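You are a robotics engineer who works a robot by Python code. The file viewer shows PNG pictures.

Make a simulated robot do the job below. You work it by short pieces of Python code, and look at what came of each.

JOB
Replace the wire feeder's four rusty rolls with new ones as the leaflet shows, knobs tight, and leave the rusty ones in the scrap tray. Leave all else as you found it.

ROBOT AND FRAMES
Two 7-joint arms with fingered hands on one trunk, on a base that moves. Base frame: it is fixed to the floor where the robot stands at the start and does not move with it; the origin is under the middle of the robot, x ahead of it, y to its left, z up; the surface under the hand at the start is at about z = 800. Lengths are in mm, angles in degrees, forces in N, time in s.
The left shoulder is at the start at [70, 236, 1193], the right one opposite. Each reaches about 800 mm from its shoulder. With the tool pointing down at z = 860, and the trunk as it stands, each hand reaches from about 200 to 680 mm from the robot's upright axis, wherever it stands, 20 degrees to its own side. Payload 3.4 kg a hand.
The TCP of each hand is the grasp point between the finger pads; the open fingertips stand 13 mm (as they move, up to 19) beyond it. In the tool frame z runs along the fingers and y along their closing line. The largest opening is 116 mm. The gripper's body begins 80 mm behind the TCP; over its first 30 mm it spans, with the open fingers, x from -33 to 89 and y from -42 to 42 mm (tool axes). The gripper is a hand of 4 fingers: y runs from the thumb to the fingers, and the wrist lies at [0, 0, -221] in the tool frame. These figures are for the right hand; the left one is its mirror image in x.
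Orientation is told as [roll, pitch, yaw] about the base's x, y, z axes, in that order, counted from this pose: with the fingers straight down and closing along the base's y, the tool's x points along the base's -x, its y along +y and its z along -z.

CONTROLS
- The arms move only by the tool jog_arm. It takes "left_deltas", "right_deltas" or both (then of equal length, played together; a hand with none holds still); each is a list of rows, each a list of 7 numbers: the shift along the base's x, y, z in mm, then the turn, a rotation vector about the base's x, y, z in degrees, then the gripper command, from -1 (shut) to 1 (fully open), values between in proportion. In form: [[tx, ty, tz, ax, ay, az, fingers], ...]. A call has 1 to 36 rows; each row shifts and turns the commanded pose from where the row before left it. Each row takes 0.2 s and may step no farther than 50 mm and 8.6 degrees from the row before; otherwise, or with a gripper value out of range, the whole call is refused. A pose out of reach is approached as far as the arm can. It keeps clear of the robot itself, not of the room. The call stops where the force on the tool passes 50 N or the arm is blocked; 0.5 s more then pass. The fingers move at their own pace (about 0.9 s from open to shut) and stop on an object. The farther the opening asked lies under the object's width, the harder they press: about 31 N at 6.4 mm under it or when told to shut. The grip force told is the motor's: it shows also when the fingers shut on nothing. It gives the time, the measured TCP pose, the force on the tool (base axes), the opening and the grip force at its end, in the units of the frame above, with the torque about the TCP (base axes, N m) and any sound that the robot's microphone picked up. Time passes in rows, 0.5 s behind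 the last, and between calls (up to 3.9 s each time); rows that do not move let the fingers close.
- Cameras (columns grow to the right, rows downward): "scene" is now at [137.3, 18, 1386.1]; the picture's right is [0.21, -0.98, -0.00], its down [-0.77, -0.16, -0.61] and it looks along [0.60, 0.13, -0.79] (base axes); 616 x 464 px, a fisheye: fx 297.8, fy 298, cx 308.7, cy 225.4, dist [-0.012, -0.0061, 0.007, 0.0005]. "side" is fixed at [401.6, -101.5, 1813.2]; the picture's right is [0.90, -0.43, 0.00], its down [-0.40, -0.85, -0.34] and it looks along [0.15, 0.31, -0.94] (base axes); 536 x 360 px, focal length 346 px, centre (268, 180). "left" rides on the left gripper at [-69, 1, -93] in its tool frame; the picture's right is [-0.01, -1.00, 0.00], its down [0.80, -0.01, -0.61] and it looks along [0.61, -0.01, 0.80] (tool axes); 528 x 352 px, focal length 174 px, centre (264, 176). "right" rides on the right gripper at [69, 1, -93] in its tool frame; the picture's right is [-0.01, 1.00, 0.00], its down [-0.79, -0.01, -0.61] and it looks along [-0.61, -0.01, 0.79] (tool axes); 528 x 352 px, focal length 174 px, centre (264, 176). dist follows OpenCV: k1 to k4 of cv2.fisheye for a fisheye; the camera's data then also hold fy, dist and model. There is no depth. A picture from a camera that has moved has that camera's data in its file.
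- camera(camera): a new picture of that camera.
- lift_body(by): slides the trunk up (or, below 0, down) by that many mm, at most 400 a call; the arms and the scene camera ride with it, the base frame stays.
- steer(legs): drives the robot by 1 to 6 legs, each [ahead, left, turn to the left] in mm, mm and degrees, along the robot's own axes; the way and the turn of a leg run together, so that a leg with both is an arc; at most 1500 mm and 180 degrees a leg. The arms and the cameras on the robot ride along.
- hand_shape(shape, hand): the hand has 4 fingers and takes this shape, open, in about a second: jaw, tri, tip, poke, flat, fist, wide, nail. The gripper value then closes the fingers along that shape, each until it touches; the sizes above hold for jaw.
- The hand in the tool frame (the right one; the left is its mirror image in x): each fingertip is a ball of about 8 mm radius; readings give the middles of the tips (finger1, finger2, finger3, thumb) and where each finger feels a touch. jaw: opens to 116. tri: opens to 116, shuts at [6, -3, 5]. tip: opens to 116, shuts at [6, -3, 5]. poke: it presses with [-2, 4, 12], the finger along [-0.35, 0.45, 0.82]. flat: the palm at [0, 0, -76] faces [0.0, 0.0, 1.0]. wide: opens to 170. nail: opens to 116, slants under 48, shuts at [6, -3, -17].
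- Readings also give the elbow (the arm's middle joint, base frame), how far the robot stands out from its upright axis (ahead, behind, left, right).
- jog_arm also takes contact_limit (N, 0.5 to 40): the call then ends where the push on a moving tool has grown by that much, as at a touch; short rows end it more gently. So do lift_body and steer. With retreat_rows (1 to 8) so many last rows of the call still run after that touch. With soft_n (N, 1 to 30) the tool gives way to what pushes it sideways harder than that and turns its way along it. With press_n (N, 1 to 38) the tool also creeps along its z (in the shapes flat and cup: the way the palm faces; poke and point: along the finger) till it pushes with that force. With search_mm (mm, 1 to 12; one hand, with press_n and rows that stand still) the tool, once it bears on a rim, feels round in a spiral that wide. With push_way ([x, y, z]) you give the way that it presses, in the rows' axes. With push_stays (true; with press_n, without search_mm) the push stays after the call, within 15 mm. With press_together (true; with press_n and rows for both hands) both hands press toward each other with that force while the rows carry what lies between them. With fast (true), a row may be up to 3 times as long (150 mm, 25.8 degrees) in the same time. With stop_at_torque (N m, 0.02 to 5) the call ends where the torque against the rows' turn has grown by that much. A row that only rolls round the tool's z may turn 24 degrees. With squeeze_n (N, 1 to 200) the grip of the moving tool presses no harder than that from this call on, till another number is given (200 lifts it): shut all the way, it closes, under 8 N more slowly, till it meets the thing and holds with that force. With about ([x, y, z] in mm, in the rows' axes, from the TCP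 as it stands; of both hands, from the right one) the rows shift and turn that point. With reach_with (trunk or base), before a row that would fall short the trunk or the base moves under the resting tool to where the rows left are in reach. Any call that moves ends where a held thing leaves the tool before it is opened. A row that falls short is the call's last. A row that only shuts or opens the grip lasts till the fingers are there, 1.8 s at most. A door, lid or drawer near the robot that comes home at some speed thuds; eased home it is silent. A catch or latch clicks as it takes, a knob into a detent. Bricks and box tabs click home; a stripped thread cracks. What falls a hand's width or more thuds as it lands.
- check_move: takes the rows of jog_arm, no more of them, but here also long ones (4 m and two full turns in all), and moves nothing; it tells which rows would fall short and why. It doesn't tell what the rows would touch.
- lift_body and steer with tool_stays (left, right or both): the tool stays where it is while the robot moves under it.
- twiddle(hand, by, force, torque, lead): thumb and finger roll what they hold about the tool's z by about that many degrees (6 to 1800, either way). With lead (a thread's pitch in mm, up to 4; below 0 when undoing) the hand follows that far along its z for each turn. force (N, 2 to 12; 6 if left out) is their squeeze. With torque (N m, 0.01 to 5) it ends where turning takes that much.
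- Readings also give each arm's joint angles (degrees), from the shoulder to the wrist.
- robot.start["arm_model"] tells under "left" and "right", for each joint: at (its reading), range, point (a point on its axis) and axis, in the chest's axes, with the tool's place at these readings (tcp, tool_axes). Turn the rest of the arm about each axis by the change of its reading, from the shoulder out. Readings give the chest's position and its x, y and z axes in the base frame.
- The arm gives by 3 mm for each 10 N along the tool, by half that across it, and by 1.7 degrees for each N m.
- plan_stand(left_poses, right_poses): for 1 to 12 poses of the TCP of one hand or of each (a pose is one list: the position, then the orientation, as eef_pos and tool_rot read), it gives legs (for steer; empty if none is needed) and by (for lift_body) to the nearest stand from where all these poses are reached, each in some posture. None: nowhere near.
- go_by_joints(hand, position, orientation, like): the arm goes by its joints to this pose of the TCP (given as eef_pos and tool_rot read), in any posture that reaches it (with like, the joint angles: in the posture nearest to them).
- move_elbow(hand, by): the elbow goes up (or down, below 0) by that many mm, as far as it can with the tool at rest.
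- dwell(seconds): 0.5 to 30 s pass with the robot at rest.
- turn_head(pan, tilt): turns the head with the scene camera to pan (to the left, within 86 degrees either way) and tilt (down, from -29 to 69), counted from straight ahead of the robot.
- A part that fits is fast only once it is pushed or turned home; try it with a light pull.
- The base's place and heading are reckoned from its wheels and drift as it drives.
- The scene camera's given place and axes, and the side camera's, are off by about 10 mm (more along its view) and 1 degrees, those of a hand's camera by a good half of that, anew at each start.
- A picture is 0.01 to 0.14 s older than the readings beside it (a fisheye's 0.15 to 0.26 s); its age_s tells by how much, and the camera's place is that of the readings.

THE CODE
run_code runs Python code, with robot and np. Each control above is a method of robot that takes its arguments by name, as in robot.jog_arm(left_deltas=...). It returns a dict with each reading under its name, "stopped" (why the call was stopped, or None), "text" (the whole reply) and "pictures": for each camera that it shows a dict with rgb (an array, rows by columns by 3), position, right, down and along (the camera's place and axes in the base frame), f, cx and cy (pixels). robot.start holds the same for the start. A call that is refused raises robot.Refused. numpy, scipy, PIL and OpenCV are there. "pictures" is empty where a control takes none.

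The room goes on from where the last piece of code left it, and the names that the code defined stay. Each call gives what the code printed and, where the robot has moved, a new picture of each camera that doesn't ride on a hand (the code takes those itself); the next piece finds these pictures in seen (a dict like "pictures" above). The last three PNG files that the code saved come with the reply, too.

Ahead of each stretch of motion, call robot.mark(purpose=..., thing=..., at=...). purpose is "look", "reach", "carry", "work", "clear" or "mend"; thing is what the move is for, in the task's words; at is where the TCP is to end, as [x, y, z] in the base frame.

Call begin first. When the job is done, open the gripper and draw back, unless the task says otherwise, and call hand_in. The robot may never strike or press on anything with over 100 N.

Request:
begin()

```text
The code runs in /workdir/runs/start0.
clock: 0.0
left_eef_pos: [516.3, 241.3, 1133.4]
left_tool_rot: [0.0, 0.1, -0.1]
left_force: [0.0, 0.1, -0.6]
left_torque: [0.02, -0.01, -0.04]
left_opening: 116.0
left_gripper_force: 0.1
left_shape: jaw
left_fingertips: [[-19.7, 66.6, 4.6], [19.6, 65.5, 5.3], [19.4, -65.9, 4.8], [-19.1, -65.8, 5.2]]
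left_joint angles: [95.8, 42.4, -68.8, 82.9, -88.7, 115.3, -48.4]
left_elbow: [289.2, 399.3, 1226.7]
right_eef_pos: [550.5, -186.5, 1149.8]
right_tool_rot: [-0.1, -0.1, -0.2]
right_force: [-0.4, 1.0, 0.2]
right_torque: [0.0, 0.01, -0.03]
right_opening: 116.0
right_gripper_force: 0.0
right_shape: jaw
right_fingertips: [[19.0, 65.6, 5.0], [-18.9, 65.9, 5.9], [-19.3, -65.8, 5.4], [18.9, -66.6, 5.2]]
right_joint angles: [99.0, 28.8, -70.0, 68.3, -91.7, 115.3, 130.5]
right_elbow: [319.8, -342.4, 1241.6]
trunk travel left (down, up): [-700.0, 240.0]
robot x, y, heading: [-0.7, -1.0, 0.1]
stands out: [612.0, 263.0, 475.0, 418.0]
chest position: [3.3, -0.2, 1193.3]
chest axes: [[1.0, 0.0, -0.0034], [0.0, 1.0, -0.0003], [0.0034, 0.0003, 1.0]]
head pan, tilt: [12.0, 51.9]
at 0 s; pictures: scene, side
```

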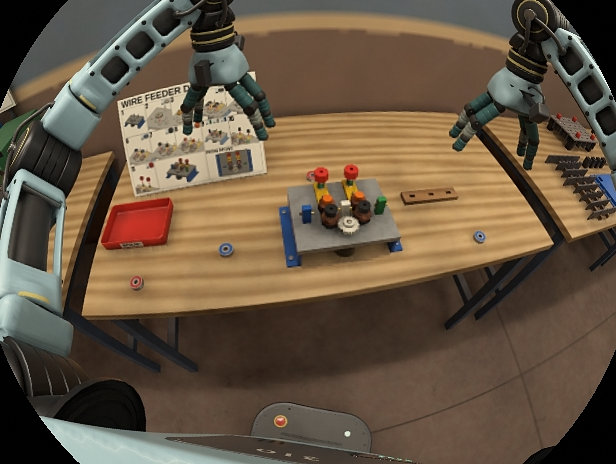

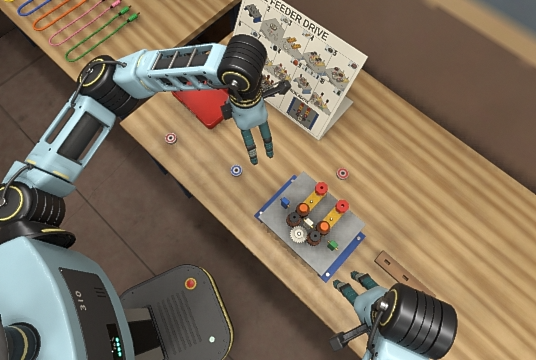

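```python
from PIL import Image
import cv2, os
print(os.getcwd())
print(robot.start.keys())
def save(rgb,name,crop=None,scale=3):
    im=Image.fromarray(np.asarray(rgb).astype(np.uint8))
    if crop: im=im.crop(crop)
    im=im.resize((int(im.width*scale),int(im.height*scale)),Image.LANCZOS)
    im.save(name)
P={}
for c in ['scene','side','left','right']:
    r=robot.camera(camera=c)
    P[c]=r['pictures'][c]
    print(c,{k:v for k,v in P[c].items() if k!='rgb'})
save(P['left']['rgb'],'a.png',scale=2.5)
save(P['right']['rgb'],'b.png',scale=2.5)
save(P['scene']['rgb'],'c.png',crop=(100,60,300,210),scale=6)
```

```text
/workdir/runs/start0
dict_keys(['stopped', 'text', 'clock', 'left_eef_pos', 'left_tool_rot', 'left_force', 'left_torque', 'left_opening', 'left_gripper_force', 'left_shape', 'left_fingertips', 'left_joint angles', 'left_elbow', 'right_eef_pos', 'right_tool_rot', 'right_force', 'right_torque', 'right_opening', 'right_gripper_force', 'right_shape', 'right_fingertips', 'right_joint angles', 'right_elbow', 'trunk travel left (down, up)', 'robot x, y, heading', 'stands out', 'chest position', 'chest axes', 'head pan, tilt', 'pictures', 'arm_model'])
scene {'position': array([ 137.3,   18. , 1386.1]), 'right': array([ 2.082e-01, -9.781e-01, -5.000e-04]), 'down': array([-0.772 , -0.1641, -0.614 ]), 'along': array([ 0.6005,  0.1282, -0.7893]), 'f': 297.8, 'cx': 308.7, 'cy': 225.4, 'fy': 298.0, 'dist': array([-0.012 , -0.0061,  0.007 ,  0.0005]), 'model': 'fisheye', 'age_s': 0.151}
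side {'position': array([ 401.6, -101.5, 1813.2]), 'right': array([ 0.9029, -0.4298,  0.    ]), 'down': array([-0.4041, -0.8491, -0.3402]), 'along': array([ 0.1462,  0.3072, -0.9403]), 'f': 345.6, 'cx': 268.0, 'cy': 180.0, 'age_s': 0.032}
left {'position': array([ 584.3,  241.2, 1226.4]), 'right': array([ 0.0091, -1.    ,  0.0013]), 'down': array([-0.794 , -0.0064,  0.6079]), 'along': array([-0.6079, -0.0066, -0.794 ]), 'f': 174.1, 'cx': 264.0, 'cy': 176.0, 'age_s': 0.051}
right {'position': array([ 479.5, -187. , 1241.9]), 'right': array([ 0.0109,  1.    , -0.0011]), 'down': array([ 0.7958, -0.008 ,  0.6056]), 'along': array([ 0.6055, -0.0075, -0.7958]), 'f': 174.1, 'cx': 264.0, 'cy': 176.0, 'age_s': 0.027}
at 0 s; pictures: a.png, b.png, c.png
```

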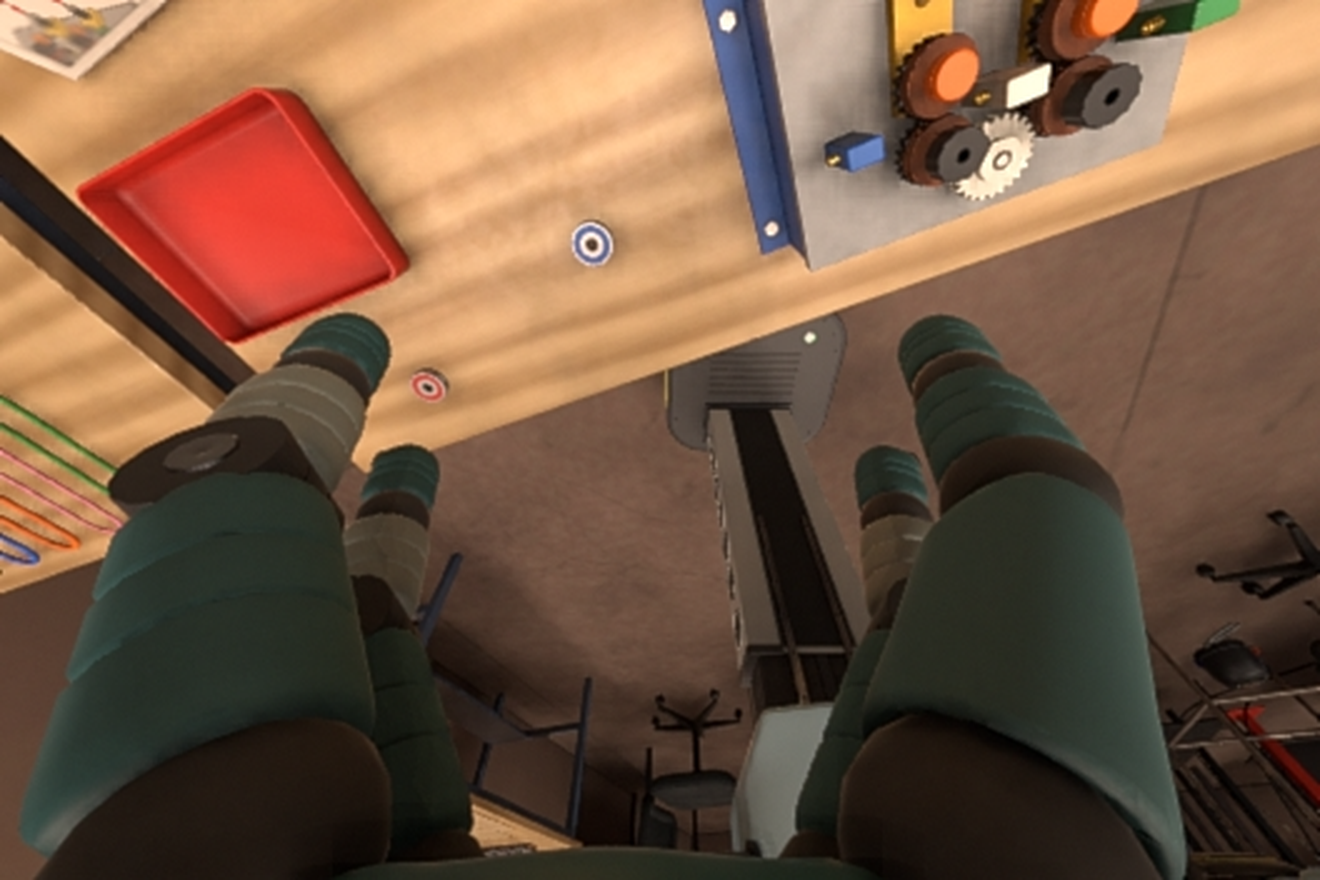

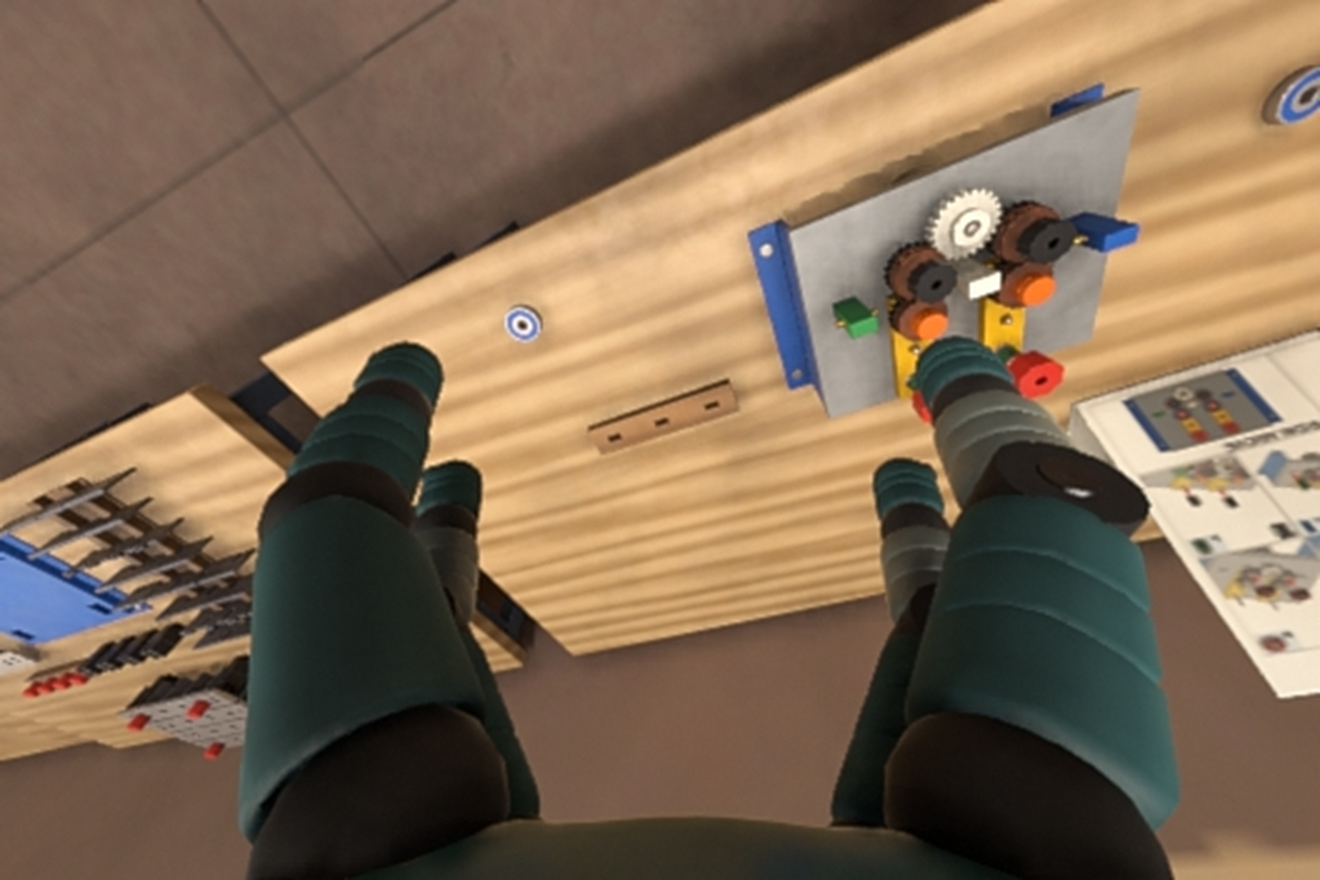

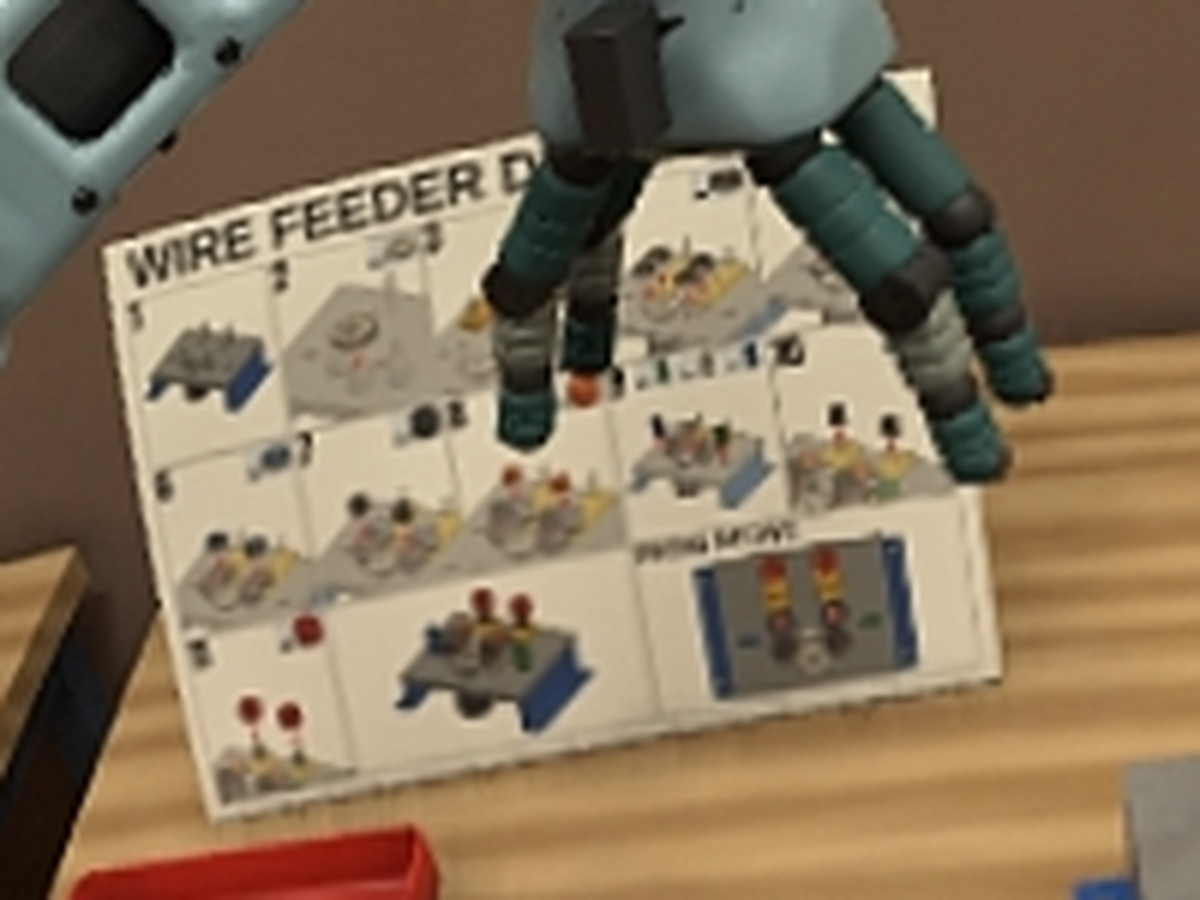

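```python
save(P['scene']['rgb'],'a.png',crop=(270,150,470,280),scale=7)
save(P['side']['rgb'],'b.png',crop=(240,150,400,290),scale=8)
save(P['side']['rgb'],'c.png',crop=(225,0,385,145),scale=8)
print(robot.start['arm_model'])
print(robot.start['text'])
```

```text
{'left': {'at': [95.78, 42.4, -68.82, 82.89, -88.74, 115.28, -48.44], 'range': [[-66.0, 170.0], [-23.0, 147.0], [-147.0, 147.0], [2.0, 144.0], [-164.0, 164.0], [-115.0, 115.0], [-172.0, 172.0]], 'point': [[66.0, 168.9, 0.4], [66.0, 235.8, 0.4], [126.2, 291.1, 6.7], [283.7, 400.4, 33.6], [368.0, 363.8, 76.2], [507.1, 240.0, 165.1], [507.4, 240.0, 110.1]], 'axis': [[0.0, -1.0, -0.0003], [-0.1041, -0.0003, 0.9946], [-0.7345, -0.6742, -0.0771], [0.3393, -0.2665, -0.9021], [-0.6741, 0.6, -0.4308], [0.6633, 0.7483, 0.0041], [-0.0058, -0.0003, 1.0]], 'slides': [False, False, False, False, False, False, False], 'tcp': [508.4, 240.0, -56.4], 'tool_axes': [[-1.0, 0.0, -0.0058], [0.0, 1.0, 0.0003], [0.0058, 0.0003, -1.0]]}, 'right': {'at': [98.98, 28.79, -70.01, 68.26, -91.7, 115.32, 130.51], 'range': [[-66.0, 170.0], [-23.0, 147.0], [-147.0, 147.0], [2.0, 144.0], [-164.0, 164.0], [-115.0, 115.0], [-172.0, 172.0]], 'point': [[66.0, -169.5, 0.3], [66.0, -236.4, 0.3], [136.9, -275.9, 11.7], [313.8, -344.5, 50.2], [399.2, -309.1, 91.5], [540.6, -188.1, 180.8], [540.9, -188.1, 125.8]], 'axis': [[0.0, -1.0, -0.0003], [0.1594, 0.0003, -0.9872], [0.8652, -0.4816, 0.1396], [-0.3123, -0.2998, 0.9014], [0.6849, 0.5865, 0.4324], [-0.6488, 0.7609, -0.0045], [0.0069, -0.0001, -1.0]], 'slides': [False, False, False, False, False, False, False], 'tcp': [542.1, -188.1, -40.6], 'tool_axes': [[-1.0, 0.0009, -0.0069], [0.0009, 1.0, -0.0001], [0.0069, -0.0001, -1.0]]}}
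clock: 0.0
left_eef_pos: [516.3, 241.3, 1133.4]
left_tool_rot: [0.0, 0.1, -0.1]
left_force: [0.0, 0.1, -0.6]
left_torque: [0.02, -0.01, -0.04]
left_opening: 116.0
left_gripper_force: 0.1
left_shape: jaw
left_fingertips: [[-19.7, 66.6, 4.6], [19.6, 65.5, 5.3], [19.4, -65.9, 4.8], [-19.1, -65.8, 5.2]]
left_joint angles: [95.8, 42.4, -68.8, 82.9, -88.7, 115.3, -48.4]
left_elbow: [289.2, 399.3, 1226.7]
right_eef_pos: [550.5, -186.5, 1149.8]
right_tool_rot: [-0.1, -0.1, -0.2]
right_force: [-0.4, 1.0, 0.2]
right_torque: [0.0, 0.01, -0.03]
right_opening: 116.0
right_gripper_force: 0.0
right_shape: jaw
right_fingertips: [[19.0, 65.6, 5.0], [-18.9, 65.9, 5.9], [-19.3, -65.8, 5.4], [18.9, -66.6, 5.2]]
right_joint angles: [99.0, 28.8, -70.0, 68.3, -91.7, 115.3, 130.5]
right_elbow: [319.8, -342.4, 1241.6]
trunk travel left (down, up): [-700.0, 240.0]
robot x, y, heading: [-0.7, -1.0, 0.1]
stands out: [612.0, 263.0, 475.0, 418.0]
chest position: [3.3, -0.2, 1193.3]
chest axes: [[1.0, 0.0, -0.0034], [0.0, 1.0, -0.0003], [0.0034, 0.0003, 1.0]]
head pan, tilt: [12.0, 51.9]
at 0 s; pictures: a.png, b.png, c.png
```

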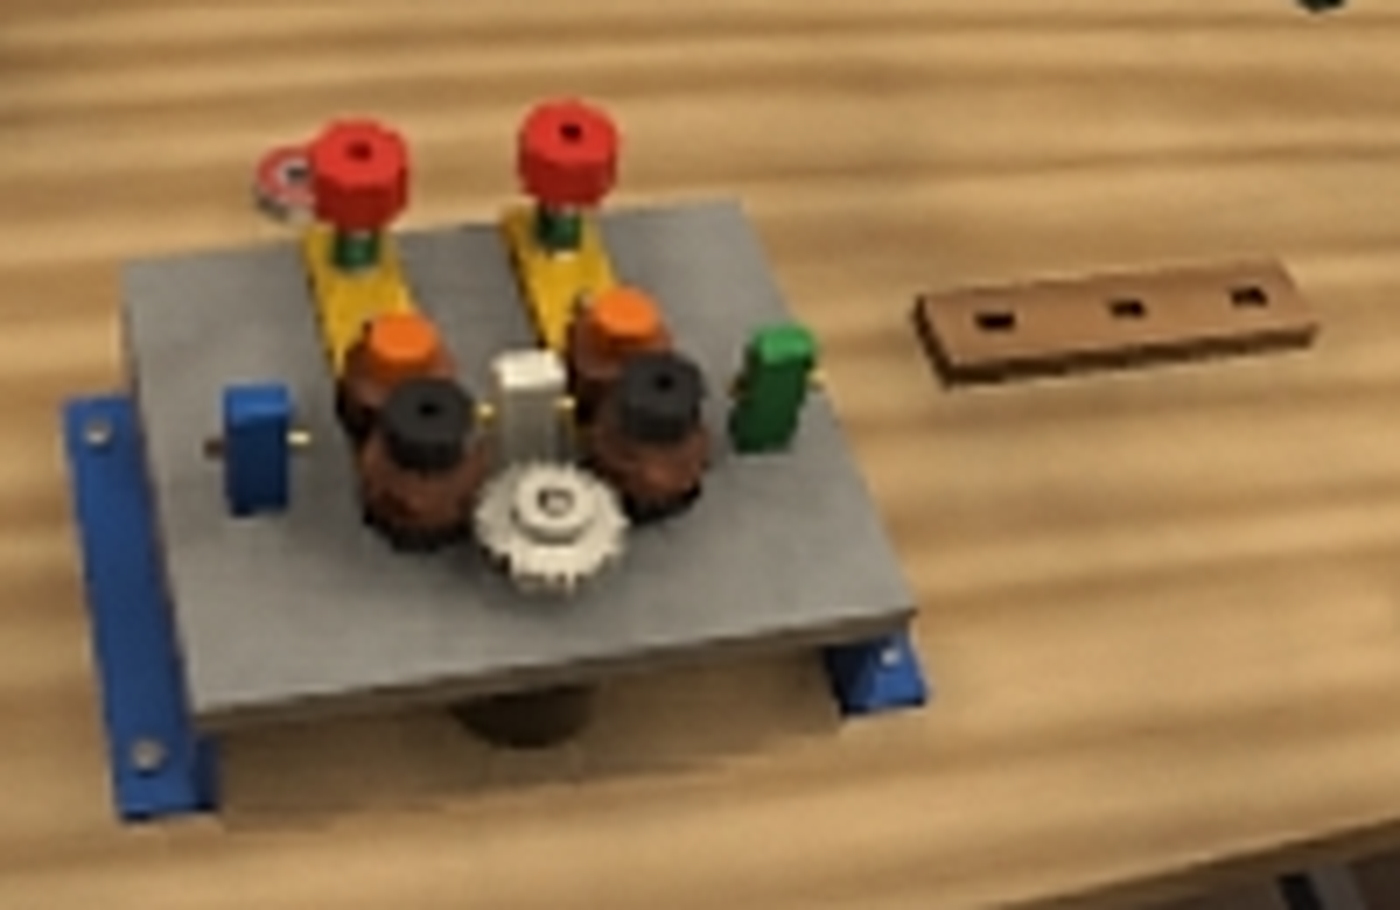

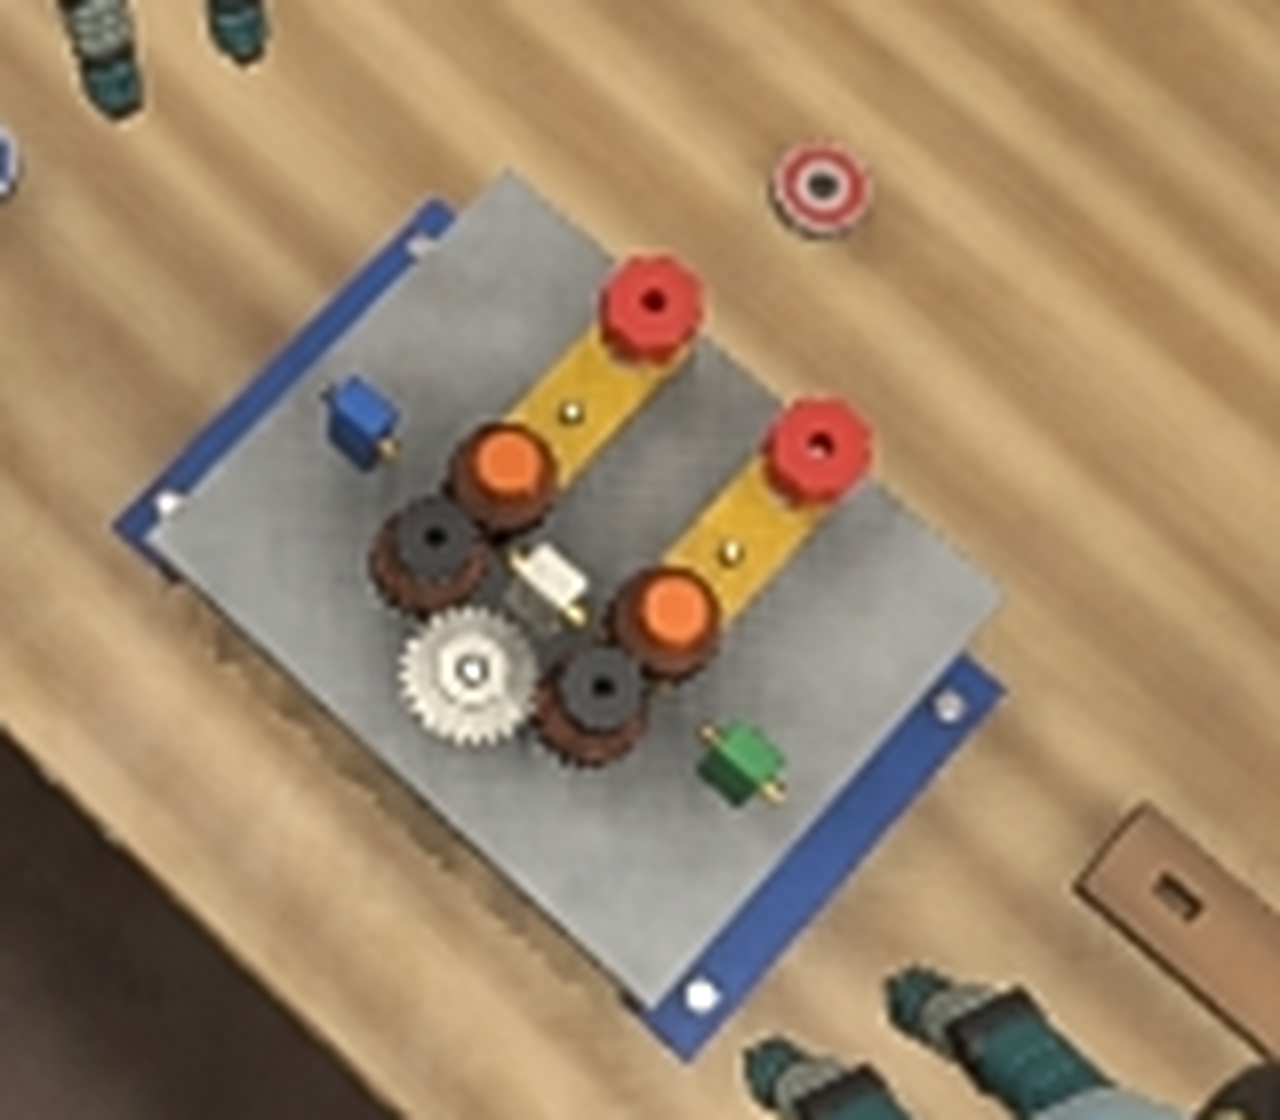

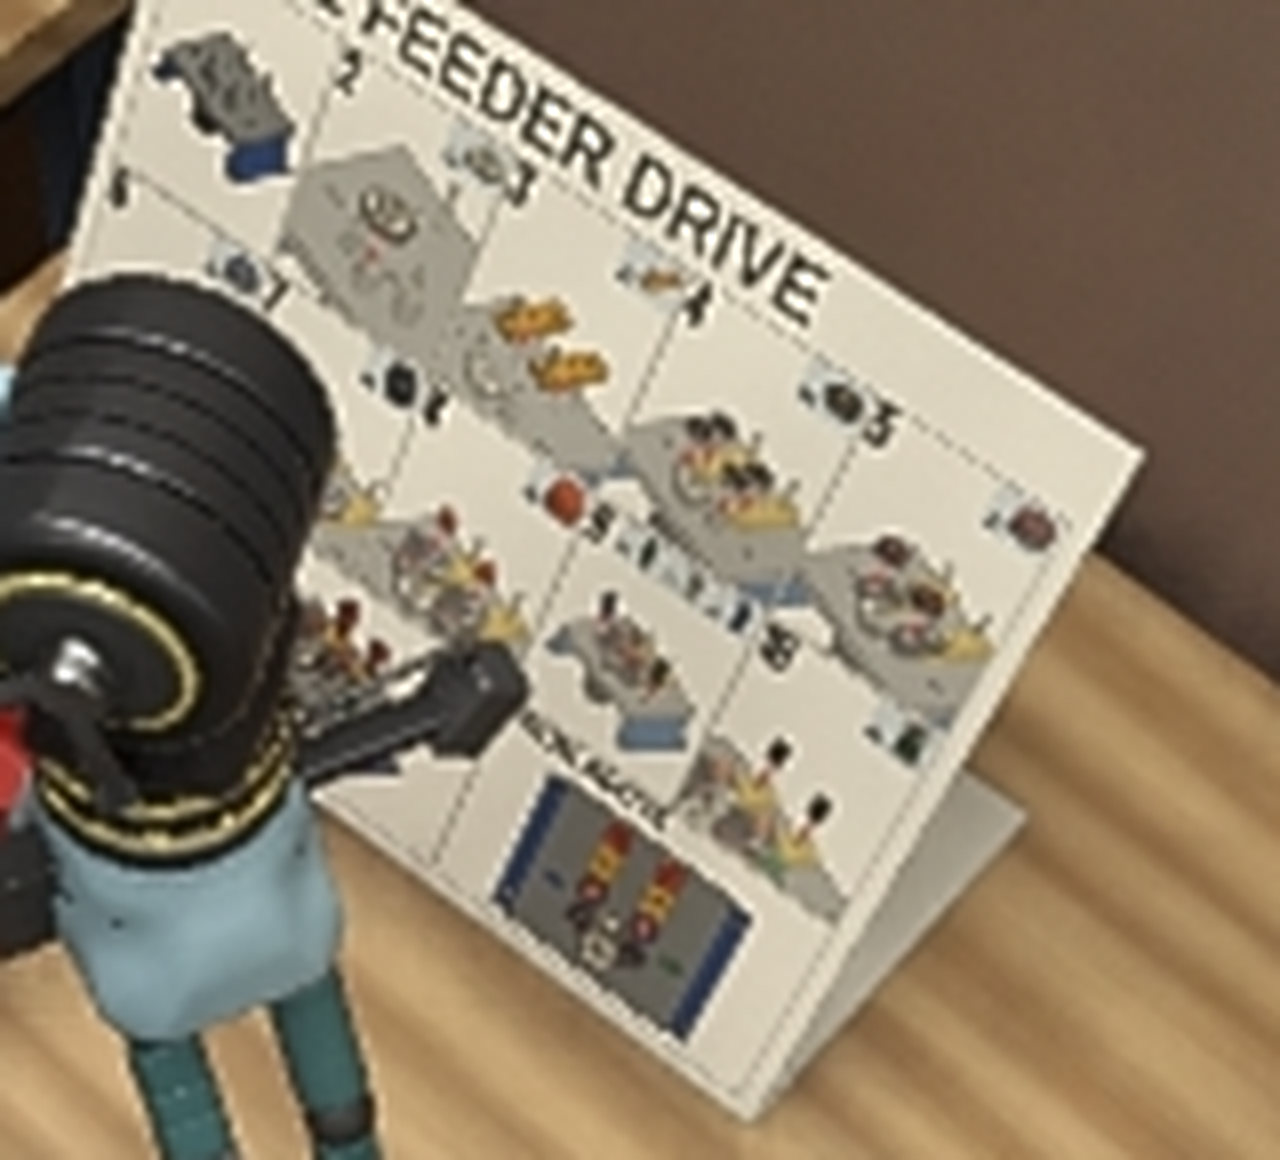

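```python
from scipy.spatial.transform import Rotation as Rot
from scipy.optimize import least_squares
def ray(p,u,v):
    if p.get('model')=='fisheye':
        x=(u-p['cx'])/p['f']; y=(v-p['cy'])/p['fy']
        rd=np.hypot(x,y); k=p['dist']; th=rd
        for _ in range(20):
            th=rd/(1+k[0]*th**2+k[1]*th**4+k[2]*th**6+k[3]*th**8)
        s=np.sin(th)/max(rd,1e-9)
        d=np.array([x*s,y*s,np.cos(th)])
    else:
        d=np.array([(u-p['cx'])/p['f'],(v-p['cy'])/p['f'],1.]); d/=np.linalg.norm(d)
    return d[0]*p['right']+d[1]*p['down']+d[2]*p['along']
def proj(p,X):
    X=np.asarray(X,float); q=X-p['position']
    x,y,z=q@p['right'],q@p['down'],q@p['along']
    if p.get('model')=='fisheye':
        r=np.hypot(x,y); th=np.arctan2(r,z); k=p['dist']
        rd=th*(1+k[0]*th**2+k[1]*th**4+k[2]*th**6+k[3]*th**8)
        return np.stack([p['cx']+p['f']*rd*x/r,p['cy']+p['fy']*rd*y/r],-1)
    return np.stack([p['cx']+p['f']*x/z,p['cy']+p['f']*y/z],-1)
def onz(p,u,v,z):
    d=ray(p,u,v); return p['position']+d*(z-p['position'][2])/d[2]
def tri(obs):
    A=np.zeros((3,3));b=np.zeros(3)
    for p,u,v in obs:
        d=ray(p,u,v);M=np.eye(3)-np.outer(d,d);A+=M;b+=M@p['position']
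    X=np.linalg.solve(A,b)
    return X,[np.round(proj(p,X)-[u,v],1).tolist() for p,u,v in obs]
np.set_printoptions(precision=1,suppress=True,linewidth=160)
sc=lambda x,y:(P['scene'],270+x/7,150+y/7)
sd=lambda x,y:(P['side'],240+x/8,150+y/8)
lf=lambda x,y:(P['left'],x/2.5,y/2.5)
rt=lambda x,y:(P['right'],x/2.5,y/2.5)
OB={'bkL':[sc(428,409),sd(435,537),lf(963,155),rt(1053,241)],
'bkR':[sc(664,382),sd(602,686),lf(1112,96),rt(936,284)],
'orL':[sc(404,338),sd(508,462),lf(955,75),rt(1036,289)],
'orR':[sc(624,311),sd(673,609),rt(931,325)],
'rdL':[sc(359,151),sd(653,300),rt(1042,379)],
'rdR':[sc(570,131),sd(820,443)],
'gear':[sc(554,499),sd(472,669),lf(1003,160),rt(972,229)],
'white':[sc(528,367),sd(550,573),lf(1028,86),rt(985,285)],
'plFL':[sc(193,716),sd(148,538),lf(811,268),rt(1138,89)],
'plFR':[sc(915,607),sd(652,1008),rt(790,231)],
'plBR':[sc(738,200),sd(1005,592),rt(830,417)],
'plBL':[sc(121,265),sd(508,170)],
'redB':[sc(295,175),sd(823,184)],
'blueL':[(P['scene'],226.5,248.5),(P['side'],237,170.5),lf(592,244),rt(1310,95)],
'redL':[(P['scene'],136.5,282),(P['side'],171,138),lf(428,386)],
'blueR':[(P['scene'],479.5,236.5),rt(522,324)],
}
for k,o in OB.items(): print(k,*tri(o))
```

```text
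bkL [555.5  65.1 924. ] [[-2.8, -5.4], [-0.8, 0.4], [-3.2, 6.5], [-8.8, 1.0]]
bkR [582.4  -2.8 924.5] [[-3.3, -5.7], [-0.5, 0.6], [-5.9, 8.0], [-7.3, 0.3]]
orL [591.4  79.1 914. ] [[-3.1, -5.0], [-0.6, 0.5], [-2.9, 7.7], [-7.7, 0.9]]
orR [611.9  10.6 920. ] [[-2.5, -4.6], [-2.0, 1.1], [-4.8, -1.4]]
rdL [651.3 103.3 936. ] [[-2.2, -4.7], [-2.2, 1.4], [-5.3, -1.3]]
rdR [690.4  35.1 913.3] [[-2.0, -0.9], [0.6, 1.9]]
gear [551.3  24.2 898.2] [[-2.9, -5.7], [-0.6, 0.4], [-3.7, 5.9], [-7.6, 0.1]]
white [586.6  38.8 916. ] [[-3.0, -5.3], [-0.4, 0.5], [-4.5, 7.9], [-7.3, 0.5]]
plFL [474.1 119.5 863.5] [[-2.6, -6.0], [-1.0, 0.5], [-1.6, 4.1], [-10.4, 1.5]]
plFR [554.6 -96.  867.2] [[-3.2, -4.5], [-2.1, 0.6], [-5.2, -1.6]]
plBR [729.7 -26.6 870.7] [[-2.7, -4.4], [-2.3, 0.9], [-4.1, -1.3]]
plBL [660.7 190.4 842.8] [[-1.5, -0.6], [0.5, 1.3]]
redB [787.5 149.9 782. ] [[-1.2, -0.5], [0.4, 1.2]]
blueL [479.5 299.4 809.1] [[-2.3, -4.9], [-1.7, -0.2], [0.9, 3.0], [-11.3, 2.1]]
redL [330.1 502.9 789.3] [[-0.6, -1.6], [-1.5, 0.7], [0.6, -1.2]]
blueR [ 659.4 -350.1  786.7] [[-3.2, -2.0], [-4.0, -1.9]]
at 0 s; pictures: none, as the robot has not moved
```

```python
from PIL import ImageDraw
R0=np.array([[-1,0,0],[0,1,0],[0,0,-1.]])
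def toolR(rpy): return Rot.from_euler('xyz',rpy,degrees=True).as_matrix()@R0
def tips(r,h):
    R=toolR(r[h+'_tool_rot']); return np.array(r[h+'_eef_pos'])+np.array(r[h+'_fingertips'])@R.T
def view(p,name,crop=None,scale=3,pts=None,grid=None,lines=None,gain=1.0):
    a=np.asarray(p['rgb']).astype(float)
    if gain!=1.0: a=255*(a/255)**(1/gain)
    im=Image.fromarray(np.clip(a,0,255).astype(np.uint8))
    if crop is None: crop=(0,0,im.width,im.height)
    crop=[int(c) for c in crop]
    im=im.crop(crop); im=im.resize((int(im.width*scale),int(im.height*scale)),Image.BICUBIC)
    d=ImageDraw.Draw(im)
    f=lambda uv:((uv[0]-crop[0])*scale,(uv[1]-crop[1])*scale)
    if grid:
        for u in range((crop[0]//grid+1)*grid,crop[2],grid):
            x=(u-crop[0])*scale; d.line([x,0,x,8],fill=(255,255,0)); d.text((x+2,8),str(u),fill=(255,255,0))
        for v in range((crop[1]//grid+1)*grid,crop[3],grid):
            y=(v-crop[1])*scale; d.line([0,y,8,y],fill=(255,255,0)); d.text((10,y-4),str(v),fill=(255,255,0))
    if pts is not None:
        for X in pts:
            x,y=f(proj(p,X)); d.line([x-5,y,x+5,y],fill=(0,255,0)); d.line([x,y-5,x,y+5],fill=(0,255,0))
    if lines is not None:
        for L in lines:
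            d.line([f(uv) for uv in proj(p,np.array(L))],fill=(0,255,255))
    if name: im.save(name)
    return im
def mosaic(ims,name,cols=None):
    cols=cols or len(ims); w=max(i.width for i in ims); h=max(i.height for i in ims)
    rows=(len(ims)+cols-1)//cols
    M=Image.new('RGB',(w*cols,h*rows))
    for k,i in enumerate(ims): M.paste(i,((k%cols)*w,(k//cols)*h))
    M.save(name)
S=robot.start
TL,TR=tips(S,'left'),tips(S,'right')
T=np.vstack([TL,TR])
for c in ['scene','side']: print(c,proj(P[c],T))
print(proj(P['left'],TL),proj(P['right'],TR))
mosaic([view(P['scene'],None,(170,90,290,150),6,T),view(P['scene'],None,(435,120,555,180),6,T),view(P['side'],None,(200,120,320,180),6,T),view(P['side'],None,(300,250,420,310),6,T)],'a.png',2)
mosaic([view(P['left'],None,(100,110,420,230),4,TL),view(P['right'],None,(100,110,420,230),4,TR)],'b.png',1)
```

```text
scene [[196.6 114.9]
 [186.6 127.3]
 [257.6 131.3]
 [265.4 118.8]
 [449.8 138.9]
 [446.1 126.6]
 [512.8 144.2]
 [519.5 157.7]]
side [[244.1 105.9]
 [228.5 112.9]
 [252.6 161.1]
 [268.8 154.1]
 [335.8 283. ]
 [353.3 273.9]
 [391.3 343.8]
 [372.8 354.6]]
[[154.  140.8]
 [175.4 188.4]
 [350.  189.9]
 [368.8 143.2]] [[371.2 147.4]
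 [352.8 191.6]
 [179.5 193.4]
 [159.8 148.8]]
at 0 s; pictures: a.png, b.png
```

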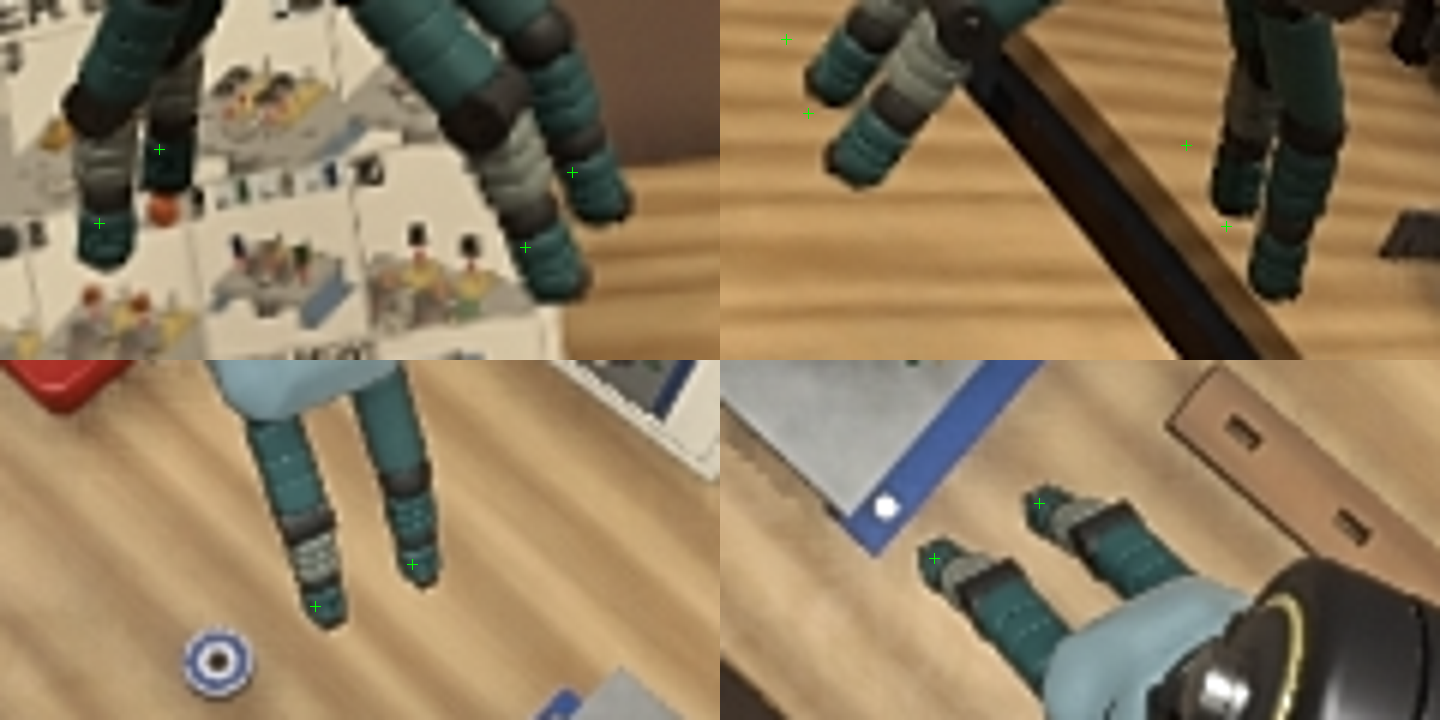

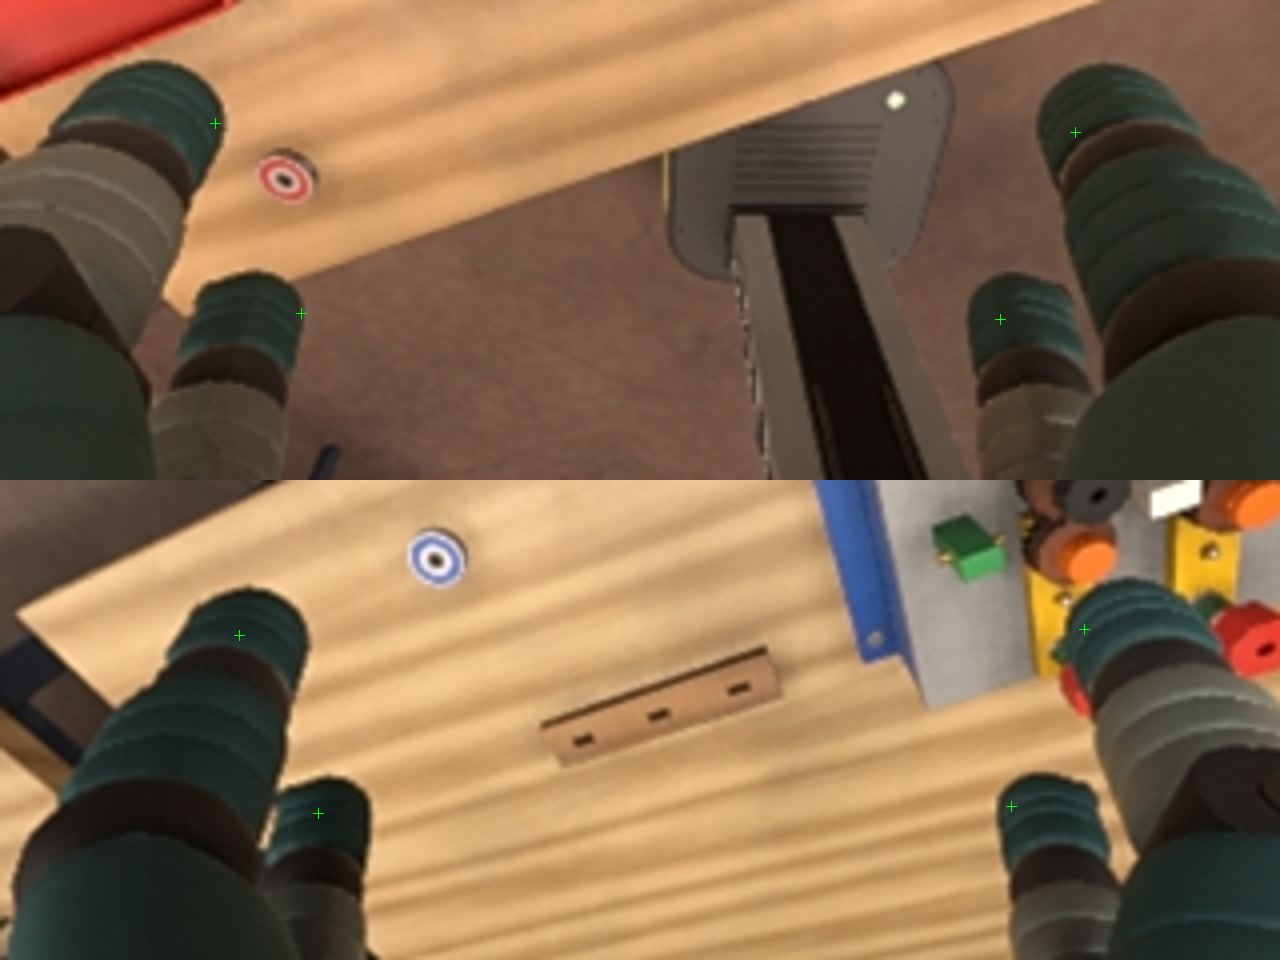

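```python
def avgpic(c,n=6):
    ps=[robot.camera(camera=c)['pictures'][c] for _ in range(n)]
    p=dict(ps[-1]); p['rgb']=np.mean([np.asarray(q['rgb'],float) for q in ps],0); p['cam']=c
    return p
P={c:avgpic(c) for c in ['scene','side','left','right']}
view(P['left'],'a.png',(220,0,510,125),5,grid=10)
view(P['right'],'b.png',(190,20,528,200),4.5,grid=10)
view(P['scene'],'c.png',(200,150,500,280),5,grid=10)
```

```text
at 0 s; pictures: a.png, b.png, c.png
```

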